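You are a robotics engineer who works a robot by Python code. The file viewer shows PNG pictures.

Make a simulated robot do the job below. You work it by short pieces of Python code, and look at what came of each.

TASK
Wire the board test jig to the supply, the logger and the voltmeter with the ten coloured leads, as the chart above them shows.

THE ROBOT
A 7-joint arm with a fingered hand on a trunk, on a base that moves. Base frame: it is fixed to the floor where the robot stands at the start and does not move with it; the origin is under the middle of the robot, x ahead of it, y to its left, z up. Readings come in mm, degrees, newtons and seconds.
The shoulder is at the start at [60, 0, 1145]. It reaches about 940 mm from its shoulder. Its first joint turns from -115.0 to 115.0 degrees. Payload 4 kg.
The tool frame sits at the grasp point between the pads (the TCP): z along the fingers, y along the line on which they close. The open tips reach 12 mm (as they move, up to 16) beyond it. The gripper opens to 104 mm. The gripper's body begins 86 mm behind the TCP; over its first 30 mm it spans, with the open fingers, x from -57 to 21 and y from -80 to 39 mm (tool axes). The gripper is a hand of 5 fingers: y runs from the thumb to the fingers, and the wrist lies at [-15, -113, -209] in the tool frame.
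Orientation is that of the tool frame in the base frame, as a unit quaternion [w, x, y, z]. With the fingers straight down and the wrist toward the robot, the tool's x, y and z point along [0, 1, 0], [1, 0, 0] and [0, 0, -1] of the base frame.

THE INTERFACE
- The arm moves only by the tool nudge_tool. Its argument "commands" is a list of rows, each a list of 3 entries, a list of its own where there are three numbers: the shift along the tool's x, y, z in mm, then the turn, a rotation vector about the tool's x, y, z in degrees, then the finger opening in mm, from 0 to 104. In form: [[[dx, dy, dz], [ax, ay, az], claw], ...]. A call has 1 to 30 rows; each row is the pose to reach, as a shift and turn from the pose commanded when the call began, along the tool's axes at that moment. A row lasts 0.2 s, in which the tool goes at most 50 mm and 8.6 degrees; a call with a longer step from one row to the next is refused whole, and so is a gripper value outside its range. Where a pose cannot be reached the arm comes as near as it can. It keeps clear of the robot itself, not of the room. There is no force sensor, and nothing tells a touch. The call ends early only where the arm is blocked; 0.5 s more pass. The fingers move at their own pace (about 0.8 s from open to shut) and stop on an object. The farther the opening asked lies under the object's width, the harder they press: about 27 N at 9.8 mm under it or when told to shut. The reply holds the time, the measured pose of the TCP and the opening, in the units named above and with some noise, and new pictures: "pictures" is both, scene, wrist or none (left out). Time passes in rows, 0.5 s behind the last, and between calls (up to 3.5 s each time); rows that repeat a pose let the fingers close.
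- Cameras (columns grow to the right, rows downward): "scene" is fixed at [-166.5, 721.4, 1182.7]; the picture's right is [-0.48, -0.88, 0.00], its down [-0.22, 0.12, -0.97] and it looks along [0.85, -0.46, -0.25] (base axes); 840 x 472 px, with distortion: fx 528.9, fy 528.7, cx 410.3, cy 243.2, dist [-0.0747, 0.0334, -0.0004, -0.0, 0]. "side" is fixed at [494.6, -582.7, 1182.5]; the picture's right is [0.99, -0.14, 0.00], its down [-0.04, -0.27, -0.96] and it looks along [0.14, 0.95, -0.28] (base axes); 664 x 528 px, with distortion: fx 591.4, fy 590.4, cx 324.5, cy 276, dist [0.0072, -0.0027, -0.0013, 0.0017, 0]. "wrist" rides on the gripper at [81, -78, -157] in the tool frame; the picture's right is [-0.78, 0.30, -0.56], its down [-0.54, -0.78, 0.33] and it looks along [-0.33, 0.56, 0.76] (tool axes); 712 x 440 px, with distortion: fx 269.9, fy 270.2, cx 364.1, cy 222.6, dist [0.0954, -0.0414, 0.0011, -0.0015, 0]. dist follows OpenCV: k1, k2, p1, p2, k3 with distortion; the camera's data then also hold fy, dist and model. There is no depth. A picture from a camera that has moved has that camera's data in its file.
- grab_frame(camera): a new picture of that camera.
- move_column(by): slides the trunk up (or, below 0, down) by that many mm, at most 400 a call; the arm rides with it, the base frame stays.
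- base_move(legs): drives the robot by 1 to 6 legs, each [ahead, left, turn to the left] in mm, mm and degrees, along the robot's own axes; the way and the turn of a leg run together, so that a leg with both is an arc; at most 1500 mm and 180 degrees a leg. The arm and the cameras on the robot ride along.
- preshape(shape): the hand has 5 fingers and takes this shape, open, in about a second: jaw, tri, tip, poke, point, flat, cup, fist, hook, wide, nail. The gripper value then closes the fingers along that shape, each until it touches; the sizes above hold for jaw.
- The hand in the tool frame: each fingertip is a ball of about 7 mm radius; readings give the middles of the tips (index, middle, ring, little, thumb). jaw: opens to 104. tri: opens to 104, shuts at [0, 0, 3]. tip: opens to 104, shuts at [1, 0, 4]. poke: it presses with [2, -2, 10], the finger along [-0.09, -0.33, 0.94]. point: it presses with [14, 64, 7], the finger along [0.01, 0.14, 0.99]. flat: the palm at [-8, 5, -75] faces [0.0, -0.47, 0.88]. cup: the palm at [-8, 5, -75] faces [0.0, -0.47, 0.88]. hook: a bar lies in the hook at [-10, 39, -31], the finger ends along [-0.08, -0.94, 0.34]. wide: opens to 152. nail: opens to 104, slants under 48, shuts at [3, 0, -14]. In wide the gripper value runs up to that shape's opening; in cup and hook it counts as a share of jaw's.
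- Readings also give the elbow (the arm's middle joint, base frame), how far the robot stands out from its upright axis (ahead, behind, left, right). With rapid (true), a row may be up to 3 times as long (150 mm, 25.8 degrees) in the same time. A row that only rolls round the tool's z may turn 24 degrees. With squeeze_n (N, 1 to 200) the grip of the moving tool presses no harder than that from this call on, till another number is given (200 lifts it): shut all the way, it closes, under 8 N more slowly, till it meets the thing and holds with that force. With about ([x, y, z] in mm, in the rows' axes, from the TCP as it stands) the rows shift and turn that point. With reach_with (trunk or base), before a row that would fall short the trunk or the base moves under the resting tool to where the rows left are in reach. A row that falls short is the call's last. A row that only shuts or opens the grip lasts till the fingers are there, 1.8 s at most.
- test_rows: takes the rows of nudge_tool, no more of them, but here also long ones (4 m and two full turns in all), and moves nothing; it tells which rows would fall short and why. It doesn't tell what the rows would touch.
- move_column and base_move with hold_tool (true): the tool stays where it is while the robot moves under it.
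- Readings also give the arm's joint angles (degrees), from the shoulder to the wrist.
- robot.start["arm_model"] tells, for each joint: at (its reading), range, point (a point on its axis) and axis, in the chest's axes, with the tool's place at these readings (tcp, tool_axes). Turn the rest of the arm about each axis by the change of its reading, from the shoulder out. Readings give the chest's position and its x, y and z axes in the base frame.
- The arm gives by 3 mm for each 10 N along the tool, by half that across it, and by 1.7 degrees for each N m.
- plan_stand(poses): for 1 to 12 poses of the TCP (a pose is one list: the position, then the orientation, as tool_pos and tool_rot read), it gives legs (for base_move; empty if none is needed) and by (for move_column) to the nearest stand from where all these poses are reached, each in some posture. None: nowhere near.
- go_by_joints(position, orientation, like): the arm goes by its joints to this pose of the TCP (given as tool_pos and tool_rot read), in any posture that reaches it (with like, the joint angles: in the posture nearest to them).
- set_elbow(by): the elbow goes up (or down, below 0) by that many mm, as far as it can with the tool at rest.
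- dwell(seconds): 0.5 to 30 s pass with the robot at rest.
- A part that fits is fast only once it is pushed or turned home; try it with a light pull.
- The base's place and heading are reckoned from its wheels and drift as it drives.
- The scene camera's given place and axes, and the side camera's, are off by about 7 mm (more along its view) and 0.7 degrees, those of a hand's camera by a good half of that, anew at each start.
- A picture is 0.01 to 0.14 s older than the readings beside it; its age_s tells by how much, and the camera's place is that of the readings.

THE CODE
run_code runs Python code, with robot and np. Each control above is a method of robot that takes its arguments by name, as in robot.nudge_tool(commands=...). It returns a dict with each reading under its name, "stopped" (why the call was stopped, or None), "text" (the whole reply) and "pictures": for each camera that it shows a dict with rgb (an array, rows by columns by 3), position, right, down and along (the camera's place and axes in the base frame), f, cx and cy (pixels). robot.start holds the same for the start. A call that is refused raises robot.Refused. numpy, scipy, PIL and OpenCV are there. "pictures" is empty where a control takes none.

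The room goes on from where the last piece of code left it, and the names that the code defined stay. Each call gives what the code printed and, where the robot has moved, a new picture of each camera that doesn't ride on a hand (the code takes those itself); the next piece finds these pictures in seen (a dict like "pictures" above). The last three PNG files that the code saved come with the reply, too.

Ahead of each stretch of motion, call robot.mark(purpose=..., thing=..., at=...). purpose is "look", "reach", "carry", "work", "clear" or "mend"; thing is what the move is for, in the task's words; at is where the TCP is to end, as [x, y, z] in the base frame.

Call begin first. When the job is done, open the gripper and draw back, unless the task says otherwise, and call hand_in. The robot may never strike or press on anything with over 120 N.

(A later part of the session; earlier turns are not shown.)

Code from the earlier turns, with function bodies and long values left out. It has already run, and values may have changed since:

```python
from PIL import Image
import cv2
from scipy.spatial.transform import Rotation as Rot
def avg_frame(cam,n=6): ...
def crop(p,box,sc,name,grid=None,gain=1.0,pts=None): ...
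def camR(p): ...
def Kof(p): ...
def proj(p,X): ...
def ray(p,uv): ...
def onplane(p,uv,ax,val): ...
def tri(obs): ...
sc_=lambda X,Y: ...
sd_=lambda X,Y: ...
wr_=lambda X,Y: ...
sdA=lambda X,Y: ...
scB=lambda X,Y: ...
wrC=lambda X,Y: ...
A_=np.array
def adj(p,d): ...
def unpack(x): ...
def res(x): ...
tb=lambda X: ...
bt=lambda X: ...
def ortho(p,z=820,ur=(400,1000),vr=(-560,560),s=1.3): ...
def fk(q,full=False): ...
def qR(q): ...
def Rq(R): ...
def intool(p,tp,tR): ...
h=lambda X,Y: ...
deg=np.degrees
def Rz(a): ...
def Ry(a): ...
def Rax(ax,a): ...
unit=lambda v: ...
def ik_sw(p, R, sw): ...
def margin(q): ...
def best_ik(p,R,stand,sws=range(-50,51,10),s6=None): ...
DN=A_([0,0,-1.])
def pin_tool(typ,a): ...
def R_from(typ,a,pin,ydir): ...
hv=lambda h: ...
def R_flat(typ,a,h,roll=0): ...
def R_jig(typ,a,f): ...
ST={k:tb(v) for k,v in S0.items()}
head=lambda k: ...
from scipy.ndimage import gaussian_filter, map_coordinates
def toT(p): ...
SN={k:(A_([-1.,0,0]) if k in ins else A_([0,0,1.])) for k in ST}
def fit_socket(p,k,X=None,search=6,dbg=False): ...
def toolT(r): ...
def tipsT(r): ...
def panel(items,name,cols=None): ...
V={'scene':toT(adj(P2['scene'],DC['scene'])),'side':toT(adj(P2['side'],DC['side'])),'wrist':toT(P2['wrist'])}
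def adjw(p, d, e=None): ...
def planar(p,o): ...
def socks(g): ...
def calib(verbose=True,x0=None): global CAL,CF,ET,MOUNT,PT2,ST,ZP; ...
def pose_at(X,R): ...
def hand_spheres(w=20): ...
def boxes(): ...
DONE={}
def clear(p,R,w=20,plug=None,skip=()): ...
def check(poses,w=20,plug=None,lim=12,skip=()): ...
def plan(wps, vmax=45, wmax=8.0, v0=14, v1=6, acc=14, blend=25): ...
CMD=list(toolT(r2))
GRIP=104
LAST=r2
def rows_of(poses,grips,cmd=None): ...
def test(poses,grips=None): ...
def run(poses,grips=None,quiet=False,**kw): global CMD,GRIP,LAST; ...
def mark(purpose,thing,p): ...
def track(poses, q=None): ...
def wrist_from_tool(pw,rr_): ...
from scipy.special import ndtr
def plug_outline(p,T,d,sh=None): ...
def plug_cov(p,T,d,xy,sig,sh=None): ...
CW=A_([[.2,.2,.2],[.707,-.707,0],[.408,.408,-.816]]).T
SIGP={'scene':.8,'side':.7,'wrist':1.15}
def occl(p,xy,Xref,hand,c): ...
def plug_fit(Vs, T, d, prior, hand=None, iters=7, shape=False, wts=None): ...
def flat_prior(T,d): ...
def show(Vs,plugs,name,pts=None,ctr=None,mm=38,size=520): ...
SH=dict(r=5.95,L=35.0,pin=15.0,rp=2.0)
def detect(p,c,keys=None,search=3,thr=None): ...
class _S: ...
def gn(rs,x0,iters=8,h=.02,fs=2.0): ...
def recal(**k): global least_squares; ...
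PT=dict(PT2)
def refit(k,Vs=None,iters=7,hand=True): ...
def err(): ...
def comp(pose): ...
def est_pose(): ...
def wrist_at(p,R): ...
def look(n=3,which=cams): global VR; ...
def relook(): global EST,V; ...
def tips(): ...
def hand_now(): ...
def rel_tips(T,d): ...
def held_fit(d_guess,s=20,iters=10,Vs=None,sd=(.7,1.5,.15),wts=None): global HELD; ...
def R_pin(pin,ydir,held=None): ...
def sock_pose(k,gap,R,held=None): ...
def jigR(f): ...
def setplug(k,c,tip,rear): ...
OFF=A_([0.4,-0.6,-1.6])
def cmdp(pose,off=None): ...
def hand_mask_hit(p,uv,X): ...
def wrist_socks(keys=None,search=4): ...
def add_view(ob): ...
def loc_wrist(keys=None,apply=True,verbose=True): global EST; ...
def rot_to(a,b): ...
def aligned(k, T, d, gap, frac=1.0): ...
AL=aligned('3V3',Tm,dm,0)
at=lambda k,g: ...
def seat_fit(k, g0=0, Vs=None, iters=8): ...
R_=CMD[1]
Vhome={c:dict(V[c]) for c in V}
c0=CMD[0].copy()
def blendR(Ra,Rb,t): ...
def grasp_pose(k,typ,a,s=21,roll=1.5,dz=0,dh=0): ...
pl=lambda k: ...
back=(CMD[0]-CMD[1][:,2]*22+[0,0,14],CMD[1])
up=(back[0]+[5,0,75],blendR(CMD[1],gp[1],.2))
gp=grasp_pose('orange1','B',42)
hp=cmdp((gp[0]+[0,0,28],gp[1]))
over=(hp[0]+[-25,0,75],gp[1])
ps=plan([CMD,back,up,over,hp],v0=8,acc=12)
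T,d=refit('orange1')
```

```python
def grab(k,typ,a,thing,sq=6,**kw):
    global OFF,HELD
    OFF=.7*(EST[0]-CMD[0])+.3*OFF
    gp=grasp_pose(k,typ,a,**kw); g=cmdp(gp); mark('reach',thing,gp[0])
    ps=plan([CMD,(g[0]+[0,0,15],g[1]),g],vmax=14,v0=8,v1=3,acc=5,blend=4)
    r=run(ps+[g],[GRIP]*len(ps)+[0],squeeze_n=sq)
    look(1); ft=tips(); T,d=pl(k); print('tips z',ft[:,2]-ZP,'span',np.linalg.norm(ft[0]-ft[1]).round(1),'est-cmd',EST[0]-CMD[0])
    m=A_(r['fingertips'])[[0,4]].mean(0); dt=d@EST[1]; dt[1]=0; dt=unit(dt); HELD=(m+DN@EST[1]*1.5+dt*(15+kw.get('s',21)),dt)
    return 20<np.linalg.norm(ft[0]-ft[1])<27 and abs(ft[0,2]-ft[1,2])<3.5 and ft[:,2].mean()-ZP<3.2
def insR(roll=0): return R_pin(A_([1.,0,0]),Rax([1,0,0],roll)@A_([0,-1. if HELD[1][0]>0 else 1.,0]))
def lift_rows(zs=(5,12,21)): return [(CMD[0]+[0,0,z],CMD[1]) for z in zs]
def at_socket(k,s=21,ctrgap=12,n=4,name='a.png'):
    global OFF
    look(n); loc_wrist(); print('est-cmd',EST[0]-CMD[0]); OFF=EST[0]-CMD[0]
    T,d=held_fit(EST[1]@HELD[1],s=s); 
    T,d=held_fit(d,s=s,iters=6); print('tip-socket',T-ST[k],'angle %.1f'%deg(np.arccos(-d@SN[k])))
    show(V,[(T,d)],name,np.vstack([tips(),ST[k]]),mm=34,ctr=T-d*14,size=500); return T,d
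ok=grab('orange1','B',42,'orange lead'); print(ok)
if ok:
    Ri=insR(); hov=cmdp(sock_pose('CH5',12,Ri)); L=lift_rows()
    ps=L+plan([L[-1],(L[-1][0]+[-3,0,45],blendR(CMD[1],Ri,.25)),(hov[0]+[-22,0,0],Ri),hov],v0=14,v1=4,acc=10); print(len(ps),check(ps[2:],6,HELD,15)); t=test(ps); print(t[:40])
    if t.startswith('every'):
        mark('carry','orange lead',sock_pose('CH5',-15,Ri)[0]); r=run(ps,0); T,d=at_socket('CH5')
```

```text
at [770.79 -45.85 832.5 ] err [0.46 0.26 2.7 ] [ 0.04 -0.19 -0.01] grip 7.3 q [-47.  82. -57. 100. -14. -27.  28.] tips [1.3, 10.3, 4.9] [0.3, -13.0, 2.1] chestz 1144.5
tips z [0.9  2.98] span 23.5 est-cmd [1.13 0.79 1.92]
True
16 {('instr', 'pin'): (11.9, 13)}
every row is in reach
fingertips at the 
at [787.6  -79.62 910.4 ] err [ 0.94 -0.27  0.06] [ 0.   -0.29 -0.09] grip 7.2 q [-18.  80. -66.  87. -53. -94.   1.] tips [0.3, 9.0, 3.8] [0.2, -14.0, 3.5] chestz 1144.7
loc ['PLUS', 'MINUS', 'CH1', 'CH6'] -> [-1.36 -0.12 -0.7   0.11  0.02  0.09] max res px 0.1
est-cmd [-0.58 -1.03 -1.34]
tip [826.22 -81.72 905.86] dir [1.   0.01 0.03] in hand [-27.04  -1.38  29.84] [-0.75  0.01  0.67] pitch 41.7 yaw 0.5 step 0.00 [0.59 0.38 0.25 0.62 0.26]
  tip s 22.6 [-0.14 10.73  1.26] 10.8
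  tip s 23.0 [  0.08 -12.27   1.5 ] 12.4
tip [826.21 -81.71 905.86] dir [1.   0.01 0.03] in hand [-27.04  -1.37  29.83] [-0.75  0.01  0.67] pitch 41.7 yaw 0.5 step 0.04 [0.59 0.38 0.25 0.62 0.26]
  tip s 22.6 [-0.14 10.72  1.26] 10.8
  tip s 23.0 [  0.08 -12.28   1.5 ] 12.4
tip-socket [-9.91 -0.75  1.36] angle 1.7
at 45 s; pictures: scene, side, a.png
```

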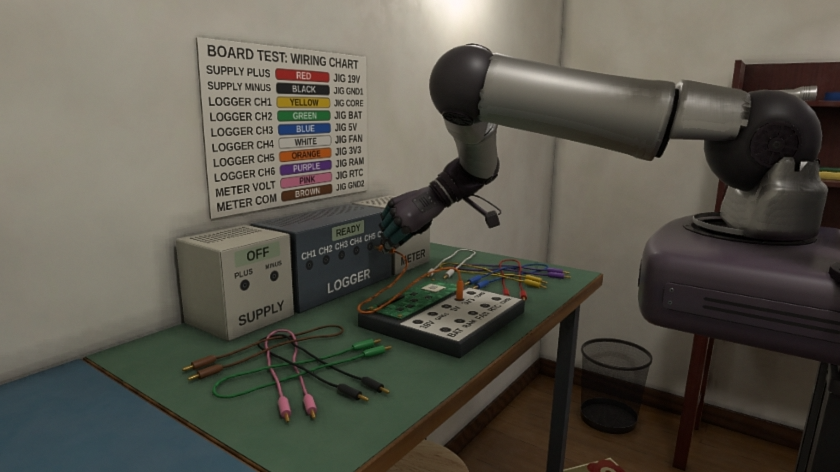

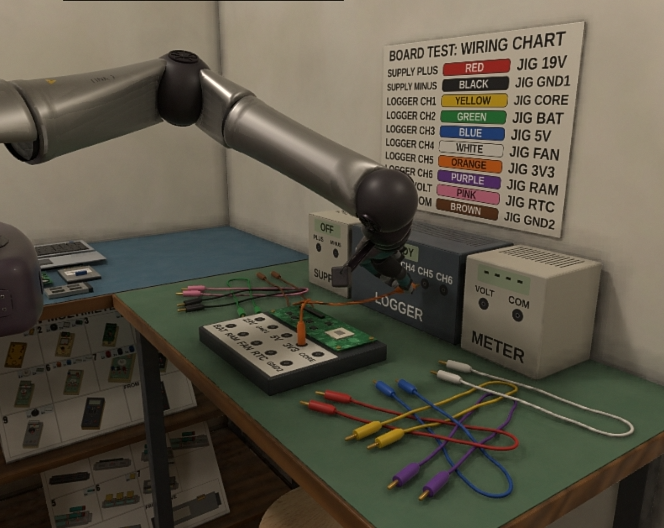

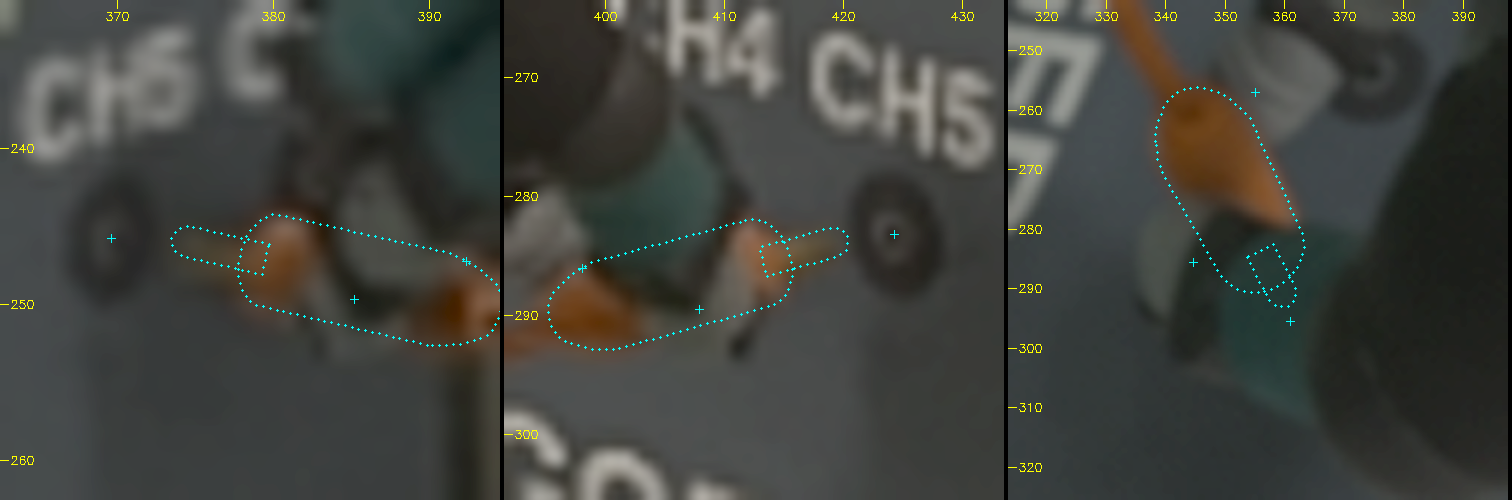

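```python
def show(Vs,plugs,name,pts=None,ctr=None,mm=38,size=520,auto=True):
    ims=[]
    for c,p in Vs.items():
        X=ctr if ctr is not None else np.mean([T-d*22 for T,d in plugs],0); uv=proj(p,X)[0]; hw=int(mm*p['f']/np.linalg.norm(X-p['position']))
        H,W=p['rgb'].shape[:2]; hw=min(hw,H//2); x0=int(np.clip(uv[0]-hw,0,W-2*hw)); y0=int(np.clip(uv[1]-hw,0,H-2*hw)); s=size/(2*hw)
        src=p['rgb']
        if auto:
            sub=src[y0:y0+2*hw,x0:x0+2*hw]; lo=np.percentile(sub.mean(2),1)*.7; hi=np.percentile(sub.max(2),97)*1.1
            src=np.clip((src.astype(float)-lo)/(hi-lo)*255,0,255).astype(np.uint8)
        im=crop(src,(x0,y0,x0+2*hw,y0+2*hw),s,None,10 if hw<50 else 20,1.3,None if pts is None else proj(p,pts))
        F_=lambda q:((A_(q)-[x0,y0]+.5)*s-.5)
        for T,d in plugs:
            _,hull,(a,b,ax,nr,w,we,fr)=plug_outline(p,T,d)
            for poly in (hull,[a+nr*w,b+nr*w,b+nr*w*.7+ax*we*.7,b+ax*we,b-nr*w*.7+ax*we*.7,b-nr*w,a-nr*w]):
                q=F_(poly); q=np.vstack([q,q[:1]]); L=np.r_[0,np.cumsum(np.linalg.norm(np.diff(q,axis=0),axis=1))]
                for t in np.arange(0,L[-1],9): cv2.circle(im,(int(round(np.interp(t,L,q[:,0]))),int(round(np.interp(t,L,q[:,1])))),1,(0,255,255),-1)
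        ims.append(im[:size,:size])
    Image.fromarray(np.hstack([np.pad(m,((0,size-m.shape[0]),(0,4),(0,0))) for m in ims])).save(name)
T,d=at_socket('CH5',s=22,n=10)
show(V,[(T,d)],'a.png',np.vstack([tips(),ST['CH5']]),mm=26,ctr=T-d*12,size=520)
```

```text
loc ['PLUS', 'MINUS', 'CH1', 'CH6'] -> [-1.35 -0.11 -0.69  0.1   0.02  0.1 ] max res px 0.1
est-cmd [-0.56 -1.03 -1.33]
tip [826.26 -81.86 905.88] dir [1.   0.01 0.03] in hand [-27.07  -1.52  29.84] [-0.75  0.    0.66] pitch 41.7 yaw 0.3 step 0.03 [0.58 0.38 0.25 0.62 0.27]
  tip s 22.7 [-0.1  10.69  1.28] 10.8
  tip s 22.9 [  0.02 -12.3    1.52] 12.4
tip [826.27 -81.86 905.88] dir [1.   0.   0.03] in hand [-27.08  -1.52  29.85] [-0.75  0.    0.66] pitch 41.6 yaw 0.2 step 0.13 [0.58 0.38 0.25 0.63 0.27]
  tip s 22.7 [-0.09 10.67  1.3 ] 10.7
  tip s 22.9 [  0.01 -12.33   1.53] 12.4
tip-socket [-9.85 -0.89  1.38] angle 1.7
at 45 s; pictures: a.png
```

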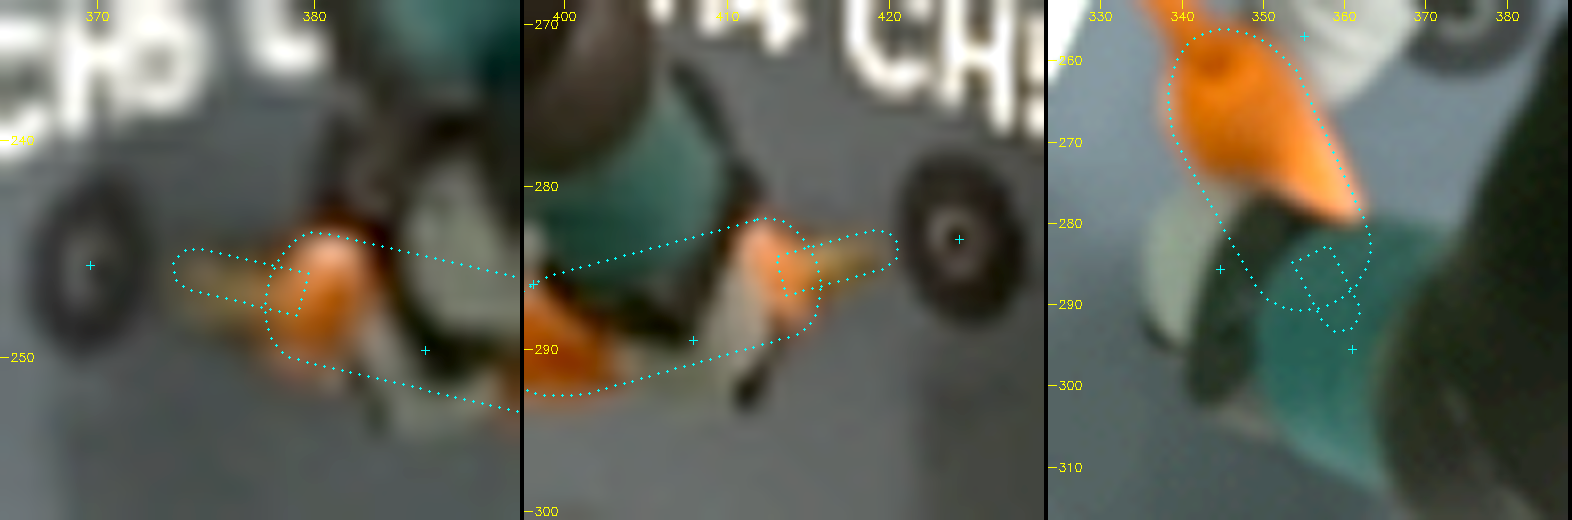

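```python
SIGC={'scene':1.25,'side':1.2,'wrist':1.5}
def plug_fit(Vs,T,d,prior,hand=None,iters=7,shape=False,wts=None,panel_k=None):
    sh=dict(SH); wts=wts or {}
    for it in range(iters):
        D=[]
        for c,p in Vs.items():
            _,hull,(a,b,*_)=plug_outline(p,T,d,sh); pts=np.vstack([hull,b]); H,W=p['rgb'].shape[:2]
            x0,y0=np.maximum(0,pts.min(0).astype(int)-11); x1,y1=np.minimum([W,H],pts.max(0).astype(int)+12)
            if x1-x0<12 or y1-y0<12: continue
            xx,yy=np.meshgrid(np.arange(x0,x1),np.arange(y0,y1)); xy=np.c_[xx.ravel(),yy.ravel()].astype(float); shp=xx.shape
            I3=p['rgb'][y0:y1,x0:x1].reshape(-1,3).astype(float)@CW
            oc=occl(p,xy,T-d*30,hand,c)
            ca,cb_,cw=proj(p,[T-d*(sh['pin']+sh['L']-1),T-d*(sh['pin']+sh['L']+14),T-d*(sh['pin']+sh['L'])+unit(np.cross(d,T-p['position']))*3.2])
            tt=np.clip((xy-ca)@(cb_-ca)/np.sum((cb_-ca)**2),0,1); oc|=np.linalg.norm(xy-ca-np.outer(tt,cb_-ca),axis=1)<np.linalg.norm(cw-proj(p,T-d*(sh['pin']+sh['L']))[0])+.7
            for ch,sig in (([0],SIGP[c]),([1,2],SIGC[c])):
                I=I3[:,ch]; cb,cp,sd,sp=plug_cov(p,T,d,xy,sig,sh)
                def ext(m,s):
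                    m=m.reshape(shp).astype(float); den=gaussian_filter(m,s)
                    return np.stack([gaussian_filter(m*I[:,j].reshape(shp),s)/(den+1e-9) for j in range(len(ch))],-1).reshape(-1,len(ch)),den.ravel()
                mf=(sd<-1.4*sig)&(sp>1.2*sig)&~oc; mb=(sd>1.8*sig)&(sp>1.8*sig)&~oc
                Fg,df=ext(mf,1.5*sig+.3); Bg,db=ext(mb,1.3*sig+.3)
                if mf.sum()>1: Fg[df<1e-3]=np.median(I[mf],0)
                band=((abs(sd)<2*sig)|(sp<2*sig))&~oc&((db>2e-3)|(sd<-sig))&((df>1e-3)|(sd>sig))
                if band.sum()<10: continue
                k=band&(cp>.15)
                G=(((I-cb[:,None]*Fg-(1-cb-cp)[:,None]*Bg)[k]*cp[k,None]).sum(0)/(cp[k]**2).sum()) if k.sum()>3 else (A_([110,90,45.])@CW)[ch]
                w=np.full(len(xy),wts.get(c,1.))
                if ch==[0]:
                    con=np.where(sp<sd,np.abs(G[0]-Bg[:,0]),np.abs(Fg[:,0]-Bg[:,0])); w*=np.clip(con/30,.1,1)
                else: w*=np.where(sp<sd,1.6,1.)
                D.append((p,sig,xy[band],I[band],Fg[band],Bg[band],G,w[band]))
        e1=unit(np.cross(d,[.3,.2,.93]) if abs(d[2])<.8 else np.cross(d,[1,0,0])); e2=np.cross(d,e1); M=T-d*30
        def st(x):
            dd=unit(d+(e1*x[3]+e2*x[4])/25); return M+x[:3]+dd*30,dd
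        def rs(x):
            T_,d_=st(x); o=[]
            for p,sig,xy,I,Fg,Bg,G,w in D:
                cb,cp,_,_=plug_cov(p,T_,d_,xy,sig,sh); e=(I-cb[:,None]*Fg-cp[:,None]*G-(1-cb-cp)[:,None]*Bg)/4
                o.append((np.sign(e)*np.sqrt(2*(np.sqrt(1+e*e)-1))*w[:,None]*.5).ravel())
            return np.concatenate(o+[prior(T_,d_),x*.05])
        x=np.zeros(5)
        for j in range(2):
            f0=rs(x); J=np.stack([(rs(x+e_*.1)-f0)/.1 for e_ in np.eye(5)],1); x=x-np.linalg.lstsq(J,f0,rcond=None)[0]
        x*=1.35 if it<iters-2 else 1
        T,d=st(x)
    return T,d,dict(sh=sh,step=float(np.abs(x).max()),sd=np.sqrt(np.diag(np.linalg.inv(J.T@J)))[:5])
T,d=held_fit(d,s=22); print(T-ST['CH5'])
show(V,[(T,d)],'a.png',np.vstack([tips(),ST['CH5']]),mm=26,ctr=T-d*12,size=420)
```

```text
tip [823.88 -80.73 904.71] dir [ 1.    0.04 -0.01] in hand [-24.53  -0.39  29.06] [-0.72  0.04  0.69] pitch 43.9 yaw 2.1 step 0.24 [0.51 0.32 0.22 0.37 0.18]
  tip s 20.0 [-0.39 10.68  0.98] 10.7
  tip s 21.0 [  0.48 -12.28   1.2 ] 12.4
[-12.24   0.24   0.2 ]
at 45 s; pictures: a.png
```

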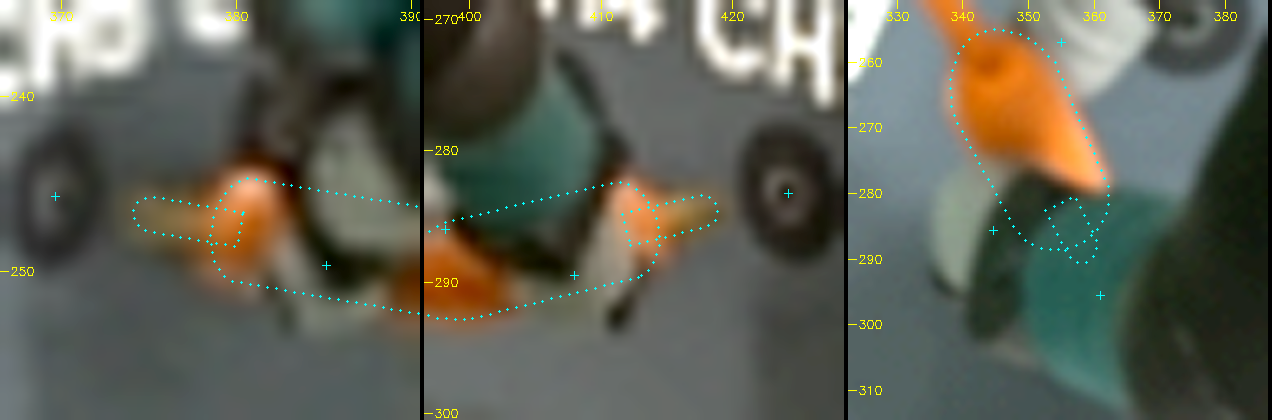

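```python
def set_axis(k,T,d,frac=1.0):
    global AL,AK,OFF0
    AL=aligned(k,T,d,0,frac); AK=k; OFF0=EST[0]-CMD[0]
def depth_pose(z,c0=11.5,kc=.22):
    n=SN[AK]; zt=AL[1][:,2]; lat=unit(zt-(zt@n)*n)
    return (AL[0]-n*z+lat*kc*max(0,z-c0),AL[1])
def state(n=2):
    look(n); loc_wrist(verbose=False); nn=SN[AK]; zt=AL[1][:,2]; lat=unit(zt-(zt@nn)*nn); y=AL[1][:,1]; v=tips()-ST[AK]
    g=(EST[0]-CMD[0]-OFF0); print('  give %.1f (lat %.1f, y %.1f)'%(g@nn,g@lat,g@y),'tips over panel',v@nn,'past axis',v@lat,'y',v@y); return g@nn
def seat(name='a.png',g=0,mm=26,size=480): show(V,[(ST[AK]-SN[AK]*(15-g),-SN[AK])],name,tips(),mm=mm,ctr=ST[AK]+SN[AK]*14,size=size)
set_axis('CH5',ST['CH5']+[-11.3,-.1,.4],unit([1,.02,0]))
mark('work','orange lead',depth_pose(15)[0])
r=run([depth_pose(z) for z in (-6,-2,1,4,7)],0,quiet=True); state(4); seat('a.png',8)
```

```text
give 1.3 (lat -1.0, y -0.3) tips over panel [30.92 30.99] past axis [-1.3  -2.51] y [  9.93 -12.77]
at 47 s; pictures: scene, side, a.png
```

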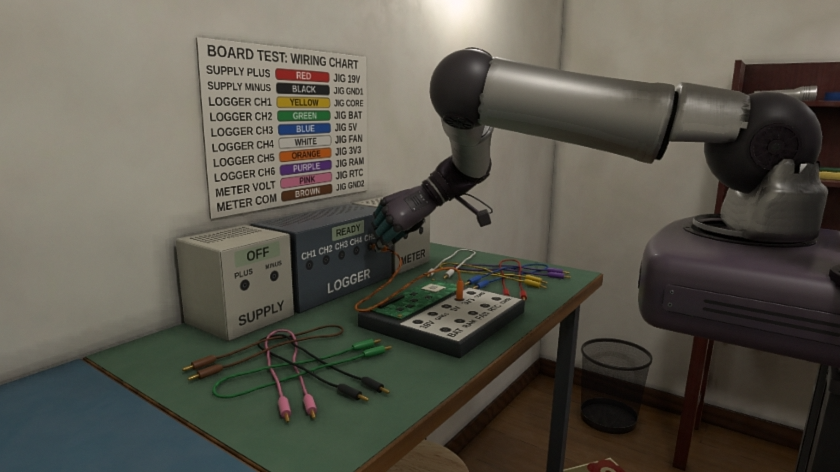

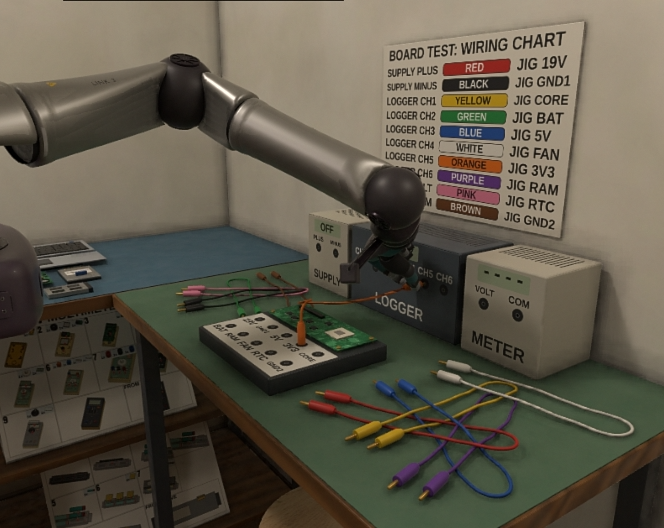

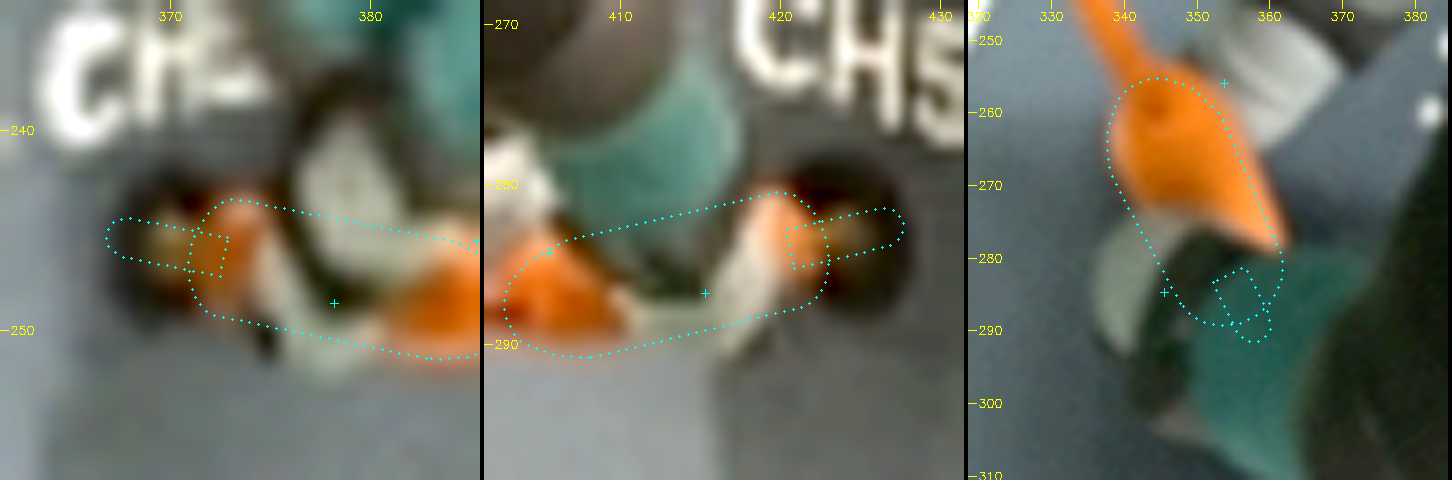

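```python
r=run([depth_pose(z,c0=7) for z in (10,13,16)],0,quiet=True,squeeze_n=16); state(2)
r=run([depth_pose(z,c0=7) for z in (18,19.5)],0,quiet=True); state(4); seat('a.png',0)
```

```text
give 3.5 (lat -1.7, y -0.9) tips over panel [24.31 25.23] past axis [ 2.77 -2.32] y [  9.03 -12.38]
  give 5.9 (lat -2.1, y -0.8) tips over panel [23.19 24.97] past axis [ 3.15 -1.12] y [  9.2  -11.71]
at 49 s; pictures: scene, side, a.png
```

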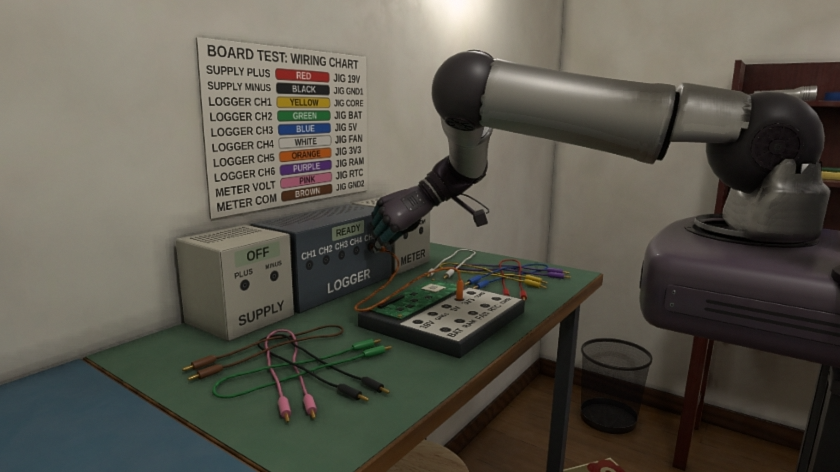

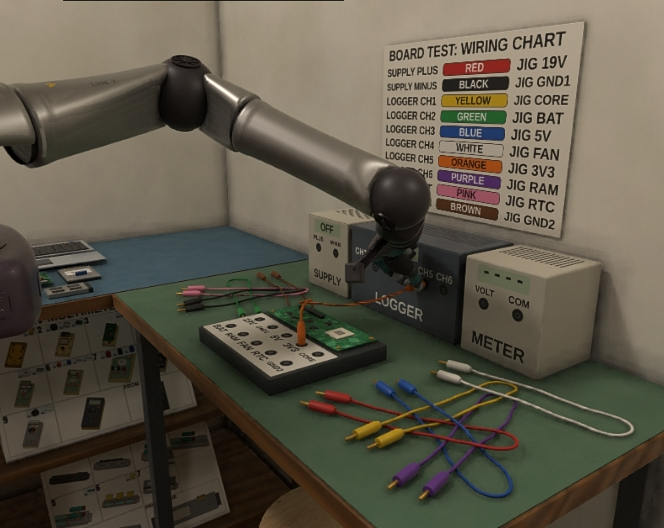

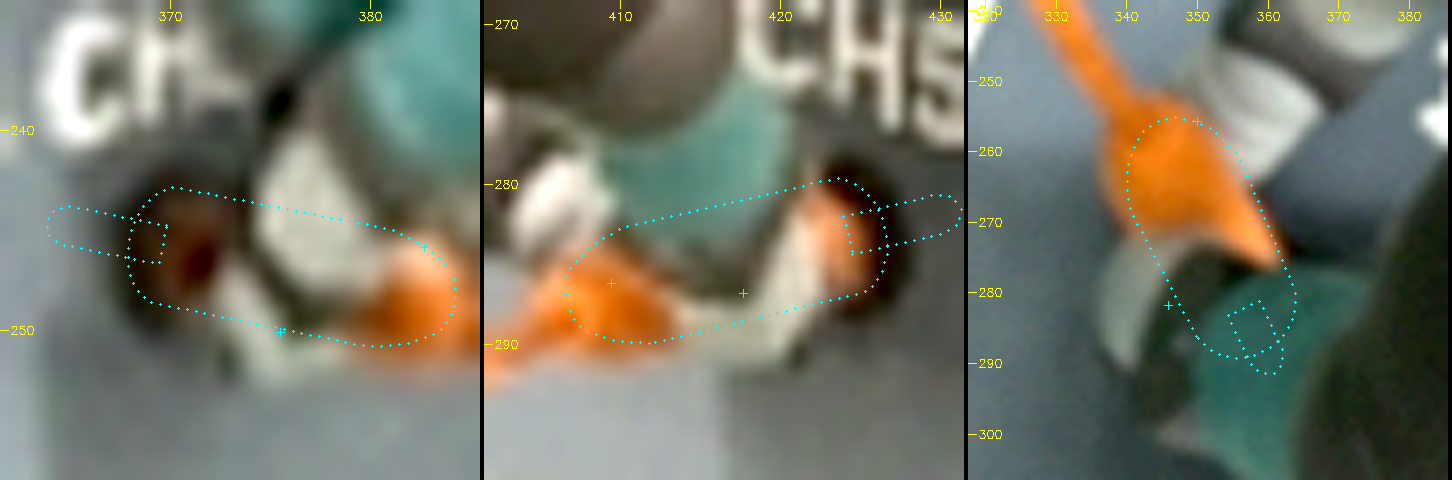

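```python
def seat_fit(k,g0=1.5,Vs=None,iters=10):
    n=SN[k]; Vs=Vs or V
    def pr(T,d):
        v=T-10*d-ST[k]; return np.r_[(v-(v@n)*n)/.5,(d+n)/.1]
    T,d,inf=plug_fit(Vs,ST[k]+n*(g0-15),-n,pr,hand_now(),iters=iters); print('  gap %.1f'%((T-15*d-ST[k])@n),'dir',d,'step %.2f'%inf['step'],inf['sd']); return T,d
look(10); loc_wrist()
T,d=seat_fit('CH5'); seat_fit('CH5',4); seat_fit('CH5',0)
show(V,[(T,d)],'a.png',None,mm=32,ctr=ST['CH5']+SN['CH5']*20,size=520)
panel([(V['side'],(414,272),(34,30),11),(V['scene'],(385,232),(34,30),11)],'b.png')
print(clear(*EST,5)); print(LAST['fingertips'])
```

```text
loc ['PLUS', 'MINUS', 'CH1', 'CH2', 'CH6'] -> [-0.67 -1.17 -0.01  0.06  0.    0.09] max res px 0.1
  gap 4.1 dir [1.   0.   0.03] step 0.00 [0.7  0.3  0.28 0.48 0.36]
  gap 4.1 dir [1.   0.   0.03] step 0.00 [0.7  0.3  0.28 0.48 0.36]
  gap 4.1 dir [1.   0.   0.03] step 0.00 [0.7  0.3  0.28 0.48 0.36]
{('instr', 'lit'): np.float64(15.082955347052234), ('instr', 'thumb'): np.float64(16.312518767841834), ('instr', 'index'): np.float64(17.016728868065684), ('instr', 'ring'): np.float64(19.740530126881367)}
[[3.4, 9.0, 6.2], [-8.6, -2.8, -58.1], [-25.5, -3.8, -64.6], [-37.6, -5.3, -70.1], [1.2, -11.9, 1.8]]
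at 49 s; pictures: a.png, b.png
```

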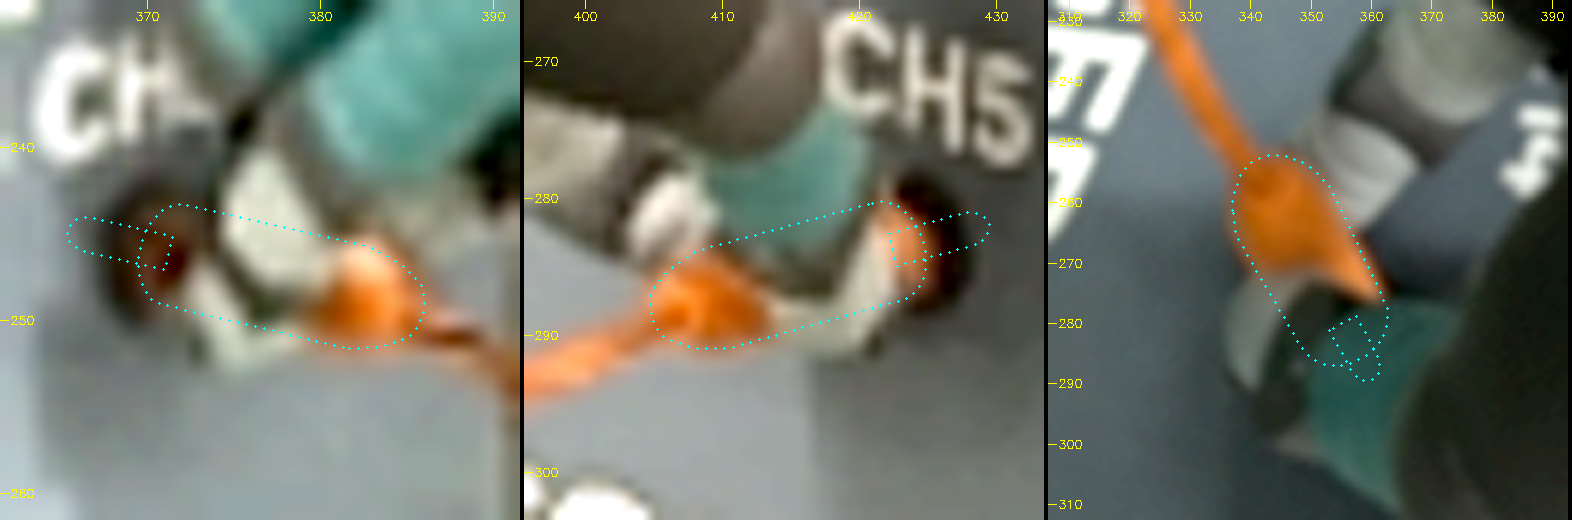

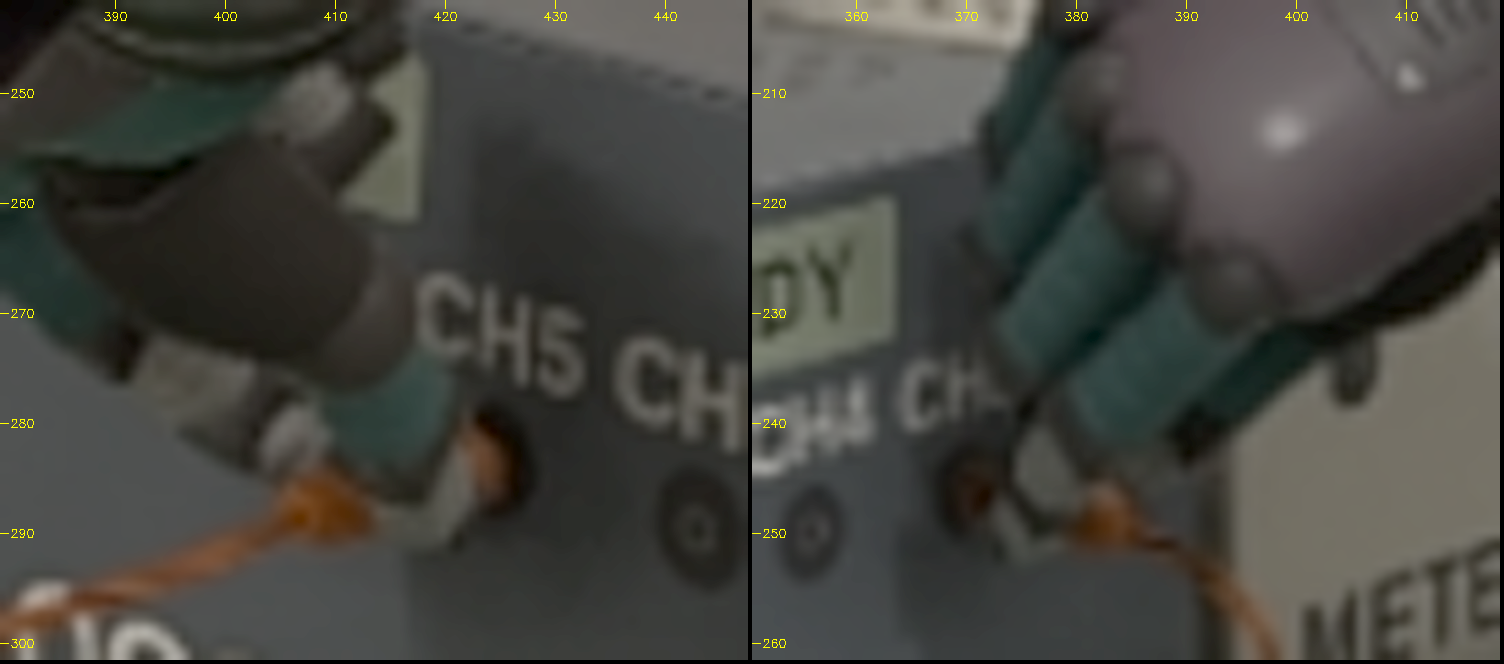

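```python
b=depth_pose(19.5,c0=7)
r=run([(b[0]+[z,0,0],b[1]) for z in (1.3,2.5)],0,quiet=True,squeeze_n=22); state(5); T,d=seat_fit('CH5'); seat('a.png',0,size=400)
```

```text
give 4.6 (lat -1.5, y -0.0) tips over panel [19.39 21.16] past axis [ 0.56 -0.54] y [  9.33 -10.88]
  gap 0.1 dir [1.   0.   0.03] step 0.54 [0.83 0.3  0.3  0.53 0.38]
at 50 s; pictures: scene, side, a.png
```

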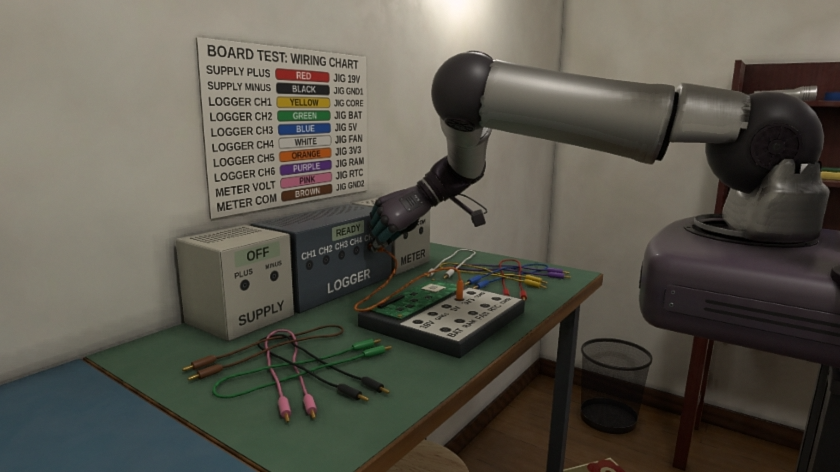

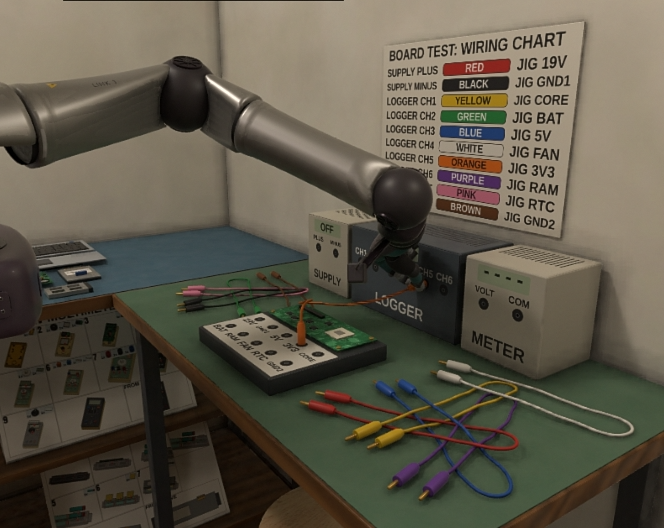

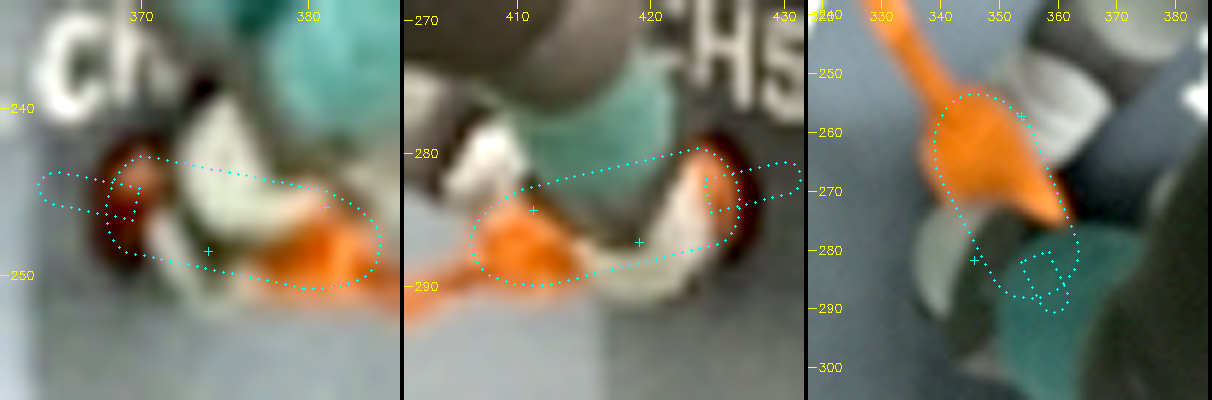

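```python
b0=CMD[0].copy(); e=depth_pose(14.6,c0=7,kc=.1)[0]
r=run([((b0+e)/2,CMD[1]),(e,CMD[1])],0,quiet=True); state(4); T,d=seat_fit('CH5',0); seat('a.png',0,size=360)
for k in ['orange1','orange2']: PT.pop(k,None)
PT.update({k:v for k,v in PT2.items() if not k.startswith('orange')})
_clear0=clear
def clear(p,R,w=20,plug=None,skip=()):
    out=_clear0(p,R,w,plug,skip); S=hand_spheres(w); Cc=p+A_([s[0] for s in S])@R.T; rr=A_([s[1] for s in S]); nm=[s[2] for s in S]
    for k,(T,Rr) in PT.items():
        if k in skip: continue
        d=unit(Rr-T); t=np.clip((Cc-T)@d,18,46); dd=np.linalg.norm(Cc-T-np.outer(t,d),axis=1)-rr-6
        for i in np.argsort(dd)[:20]:
            if dd[i]<25: out[(k,nm[i])]=min(out.get((k,nm[i]),99),dd[i])
    return out
FX=lambda:{c:V[c] for c in('scene','side')}
for k in ['blue1','blue2']: refit(k,FX())
gp=grasp_pose('blue1','A',33); hp=cmdp((gp[0]+[0,0,28],gp[1]))
back=(CMD[0]+[-14,0,26],CMD[1]); up=(back[0]+[-45,-25,45],blendR(CMD[1],gp[1],.2)); over=(hp[0]+[0,10,85],blendR(CMD[1],gp[1],.85))
ps=plan([CMD,back,up,over,hp],v0=8,acc=12); print(len(ps),check(ps+[gp],20,lim=15)); print(test(ps+[gp])[:300]); print(track(ps)[::4].round())
```

```text
give -0.8 (lat -0.0, y -0.2) tips over panel [21.01 21.83] past axis [-0.   -1.77] y [  9.51 -11.8 ]
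  gap 3.0 dir [ 1.    0.04 -0.02] step 0.06 [0.95 0.36 0.31 0.52 0.38]
blue1 [ 675.22 -195.02  826.39] moved [-2.27 -0.92 -0.23] head 84.6 step 0.01 [0.23 0.2  0.16 0.41 0.17]
blue2 [ 649.6  -180.3   826.16] moved [-0.17 -0.59 -0.45] head 82.6 step 0.0 [0.19 0.17 0.15 0.29 0.15]
19 {('table', 'thumb'): (-1.6, 19), ('blue2', 'thumb'): (-1.2, 19), ('table', 'index'): (0.1, 19), ('blue1', 'thumb'): (3.6, 19), ('blue1', 'index'): (4.5, 19), ('blue1', 'mid'): (12.4, 19), ('table', 'lit'): (13.5, 19), ('table', 'ring'): (14.1, 19)}
every row is in reach
fingertips at the last pose, as now bent (base frame): [[714.0, 92.0, 826.0], [717.0, 48.0, 874.0], [722.0, 30.0, 870.0], [725.0, 19.0, 867.0], [695.0, 82.0, 826.0]]
[[-16.  76. -62.  83. -57. -88.   3.]
 [-14.  63. -61.  93. -67. -88.  19.]
 [ -8.  64. -60.  94. -67. -89.  44.]
 [  1.  65. -59.  93. -69. -89.  69.]
 [  8.  73. -53.  89. -67. -84.  90.]]
at 51 s; pictures: scene, side, a.png
```

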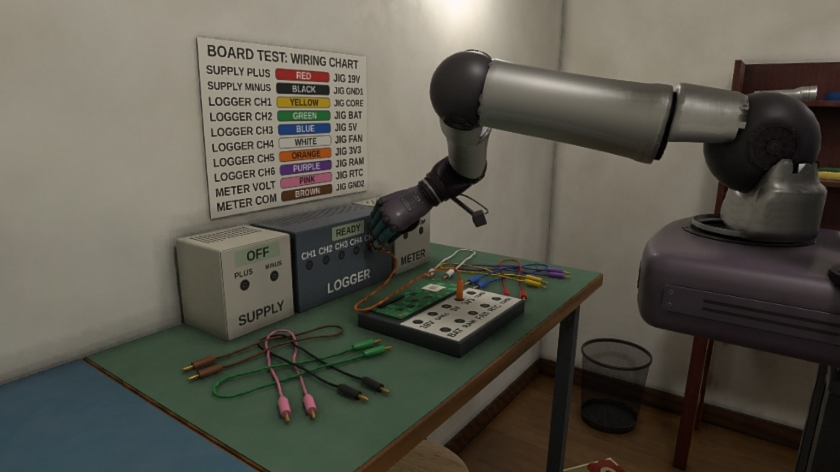

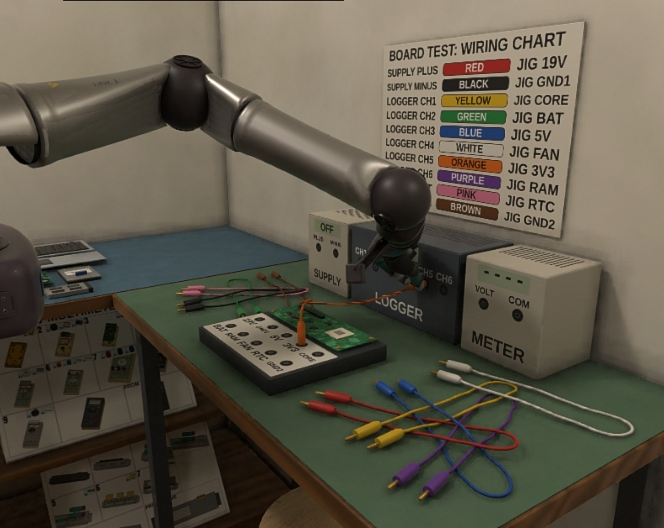

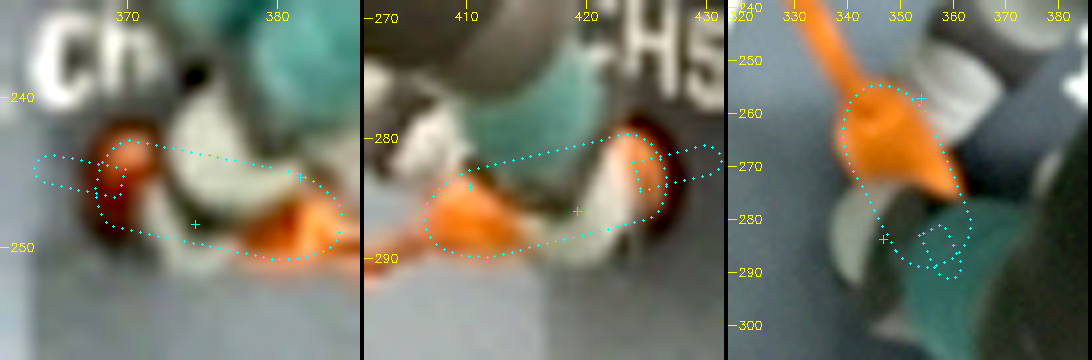

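```python
DONE['CH5']='orange'
def go_pick(k,typ,a,thing,vias,prev=None,w=18,**kw):
    gp=grasp_pose(k,typ,a,**kw); hp=cmdp((gp[0]+[0,0,28],gp[1]),A_([0,-.6,-1.2]))
    wps=[CMD]+[(p,blendR(CMD[1],gp[1],t)) if np.isscalar(t) else (p,t) for p,t in vias(hp[0])]+[hp]
    ps=plan(wps,v0=8,acc=12); ck=check(ps[1:]+[gp],w,lim=9,skip=(k,)); print(len(ps),ck)
    for i in range(0,len(ps),30):
        t=test(ps[:i+30][-30:] if i==0 else ps[i:i+30]) if i==0 else 'every'
        if not t.startswith('every'): print(t); return None
    if any(v[0]<0 and v[1]<len(ps)-1 for v in ck.values()): print('collision'); return None
    if prev: mark('clear',prev,wps[1][0]); run([CMD],w,quiet=True)
    mark('reach',thing,gp[0])
    for i in range(0,len(ps),30): r=run(ps[i:i+30],w)
    look(); loc_wrist(); print('est-cmd',EST[0]-CMD[0]); T,d=refit(k,iters=9)
    show(V,[(T,d)],'a.png',tips(),mm=40,size=400); return r
def check_seat(k,name='b.png',Vs=None):
    Vs=Vs or FX(); T,d=seat_fit(k,1.5,Vs); show(Vs,[(ST[k]-SN[k]*15,-SN[k])],name,mm=28,size=330,ctr=ST[k]+SN[k]*16)
r=go_pick('blue2','A',33,'blue lead',lambda h:[(CMD[0]+[-14,0,26],0),(CMD[0]+[-60,-25,70],.2),(h+[0,10,85],.85)],prev='orange lead')
check_seat('CH5')
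```

```text
19 {('blue1', 'index'): (-1.5, 18), ('table', 'thumb'): (-1.5, 18), ('table', 'index'): (0.1, 18), ('blue1', 'mid'): (7.0, 18)}
at [ 645.86 -218.02  857.5 ] err [ 0.65 -0.95 -0.54] [ 0.03 -0.14 -0.03] grip 20.1 q [  6.  76. -55.  95. -62. -86.  91.] tips [1.6, 16.5, 3.9] [0.6, -17.0, 2.7] chestz 1144.0
loc ['5V', 'CORE', 'RTC', 'GND2', 'MINUS', 'CH1', 'CH2', 'CH3', 'CH4', 'CH6', 'VOLT', 'COM'] -> [-0.64  0.71  0.63  0.01  0.02 -0.01] max res px 0.2
est-cmd [ 0.36 -0.18 -0.05]
blue2 [ 650.17 -179.87  825.79] moved [ 0.57  0.44 -0.37] head 82.0 step 0.0 [0.11 0.06 0.14 0.17 0.15]
  gap 10.2 dir [ 0.95 -0.32 -0.08] step 0.02 [0.17 0.32 0.16 0.33 0.24]
at 57 s; pictures: scene, side, a.png, b.png
```

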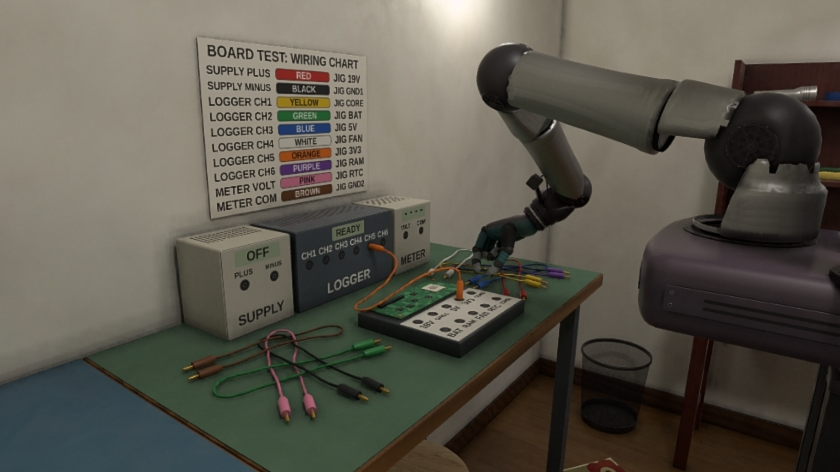

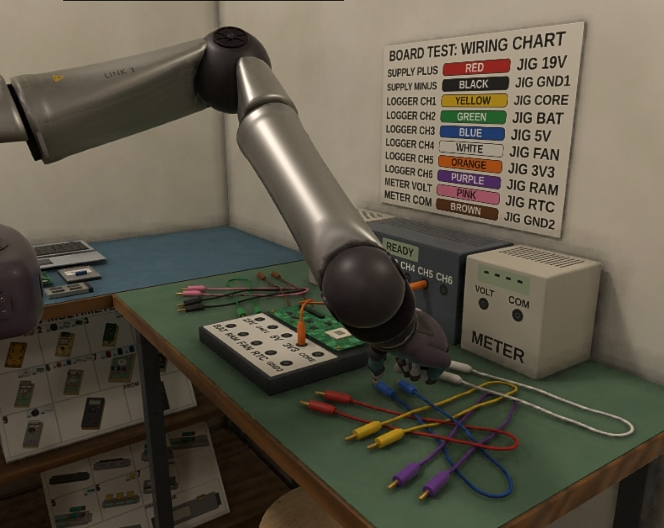

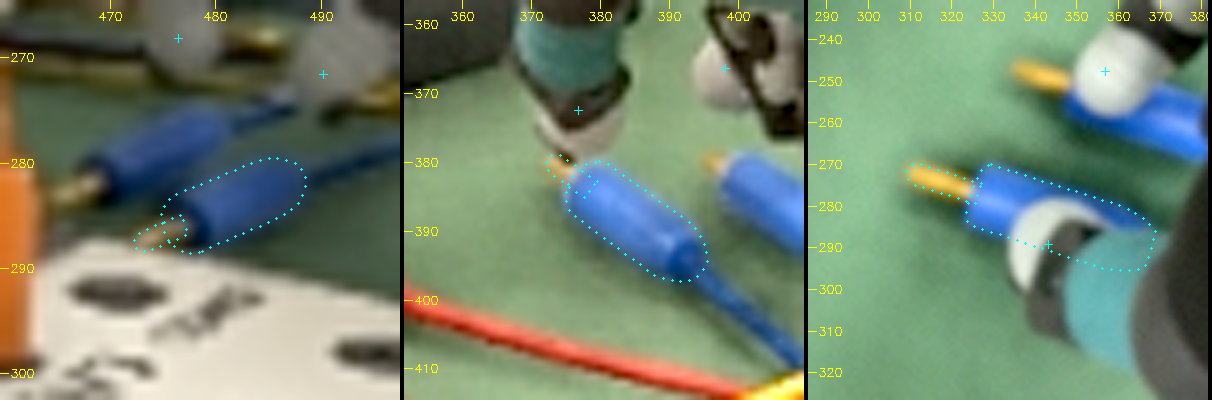

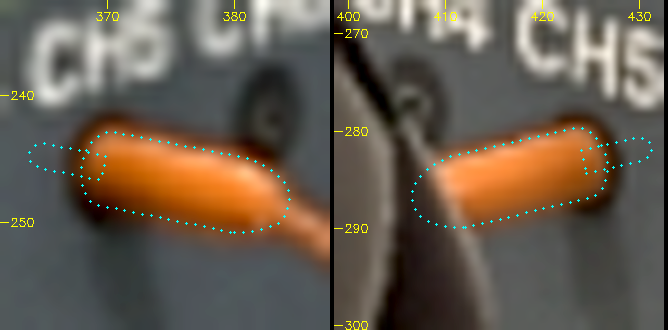

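```python
_plug_cov0=plug_cov; NOPIN=False
def plug_cov(p,T,d,xy,sig,sh=None):
    if not NOPIN: return _plug_cov0(p,T,d,xy,sig,sh)
    eq=plug_outline(p,T,d,sh)[0]; sd=(xy@eq[:,:2].T+eq[:,2]).max(1); return ndtr(-sd/sig),np.zeros(len(xy)),sd,np.full(len(xy),50.)
_seat_fit0=seat_fit
def seat_fit(k,g0=1.5,Vs=None,iters=8):
    global NOPIN
    NOPIN=True
    try: return _seat_fit0(k,g0,Vs,iters)
    finally: NOPIN=False
seat_fit('CH5',1.5,{'scene':V['scene'],'wrist':V['wrist']}); seat_fit('3V3',1.5,V)
refit('blue1',iters=9)
def plug_dist(k,X):
    T,Rr=PT[k]; d=unit(Rr-T); ss=np.arange(0,70,1.); rr=np.interp(ss,[0,14.9,15,43,47,50,50.1,70],[2,2,6,6,5.1,3.7,2,2])
    return np.min(np.linalg.norm((T+np.outer(ss,d)-X)[:,:2],axis=1)-rr)
def room(k,typ,ws=(18,),ss=(20,21,22,23,24)):
    T,d=pl(k); y=hv(head(k)+(-90 if typ=='A' else 90)); out=[]
    for w in ws:
      for s in ss:
        for dy in np.arange(-3,3.1,.5):
            X=T-d*(15+s)+y*dy; a=X+y*(w/2+7.8); b=X-y*(w/2+7.6)
            m=min(min(plug_dist(j,a)-6.5,plug_dist(j,b)-7.3) for j in PT if np.linalg.norm(PT[j][0]-T)<90)
            out.append((min(m,2.5)-.1*abs(dy)-.05*abs(s-21.5),round(m,1),w,s,dy))
    return max(out)[1:]
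for k in ['blue1','blue2']: print(k,room(k,'A'),room(k,'A',(15,)))
```

```text
gap 0.2 dir [1.   0.01 0.  ] step 0.00 [0.16 0.08 0.07 0.12 0.09]
  gap 0.5 dir [ 0.02  0.02 -1.  ] step 0.00 [0.03 0.08 0.1  0.1  0.05]
blue1 [ 678.14 -194.21  824.69] moved [ 2.92  0.81 -1.7 ] head 77.8 step 0.0 [0.12 0.1  0.15 0.18 0.16]
blue1 (np.float64(0.3), 18, 22, np.float64(3.0)) (np.float64(0.3), 15, 22, np.float64(1.5))
blue2 (np.float64(1.3), 18, 22, np.float64(-3.0)) (np.float64(1.3), 15, 22, np.float64(-1.5))
at 57 s; pictures: none, as the robot has not moved
```

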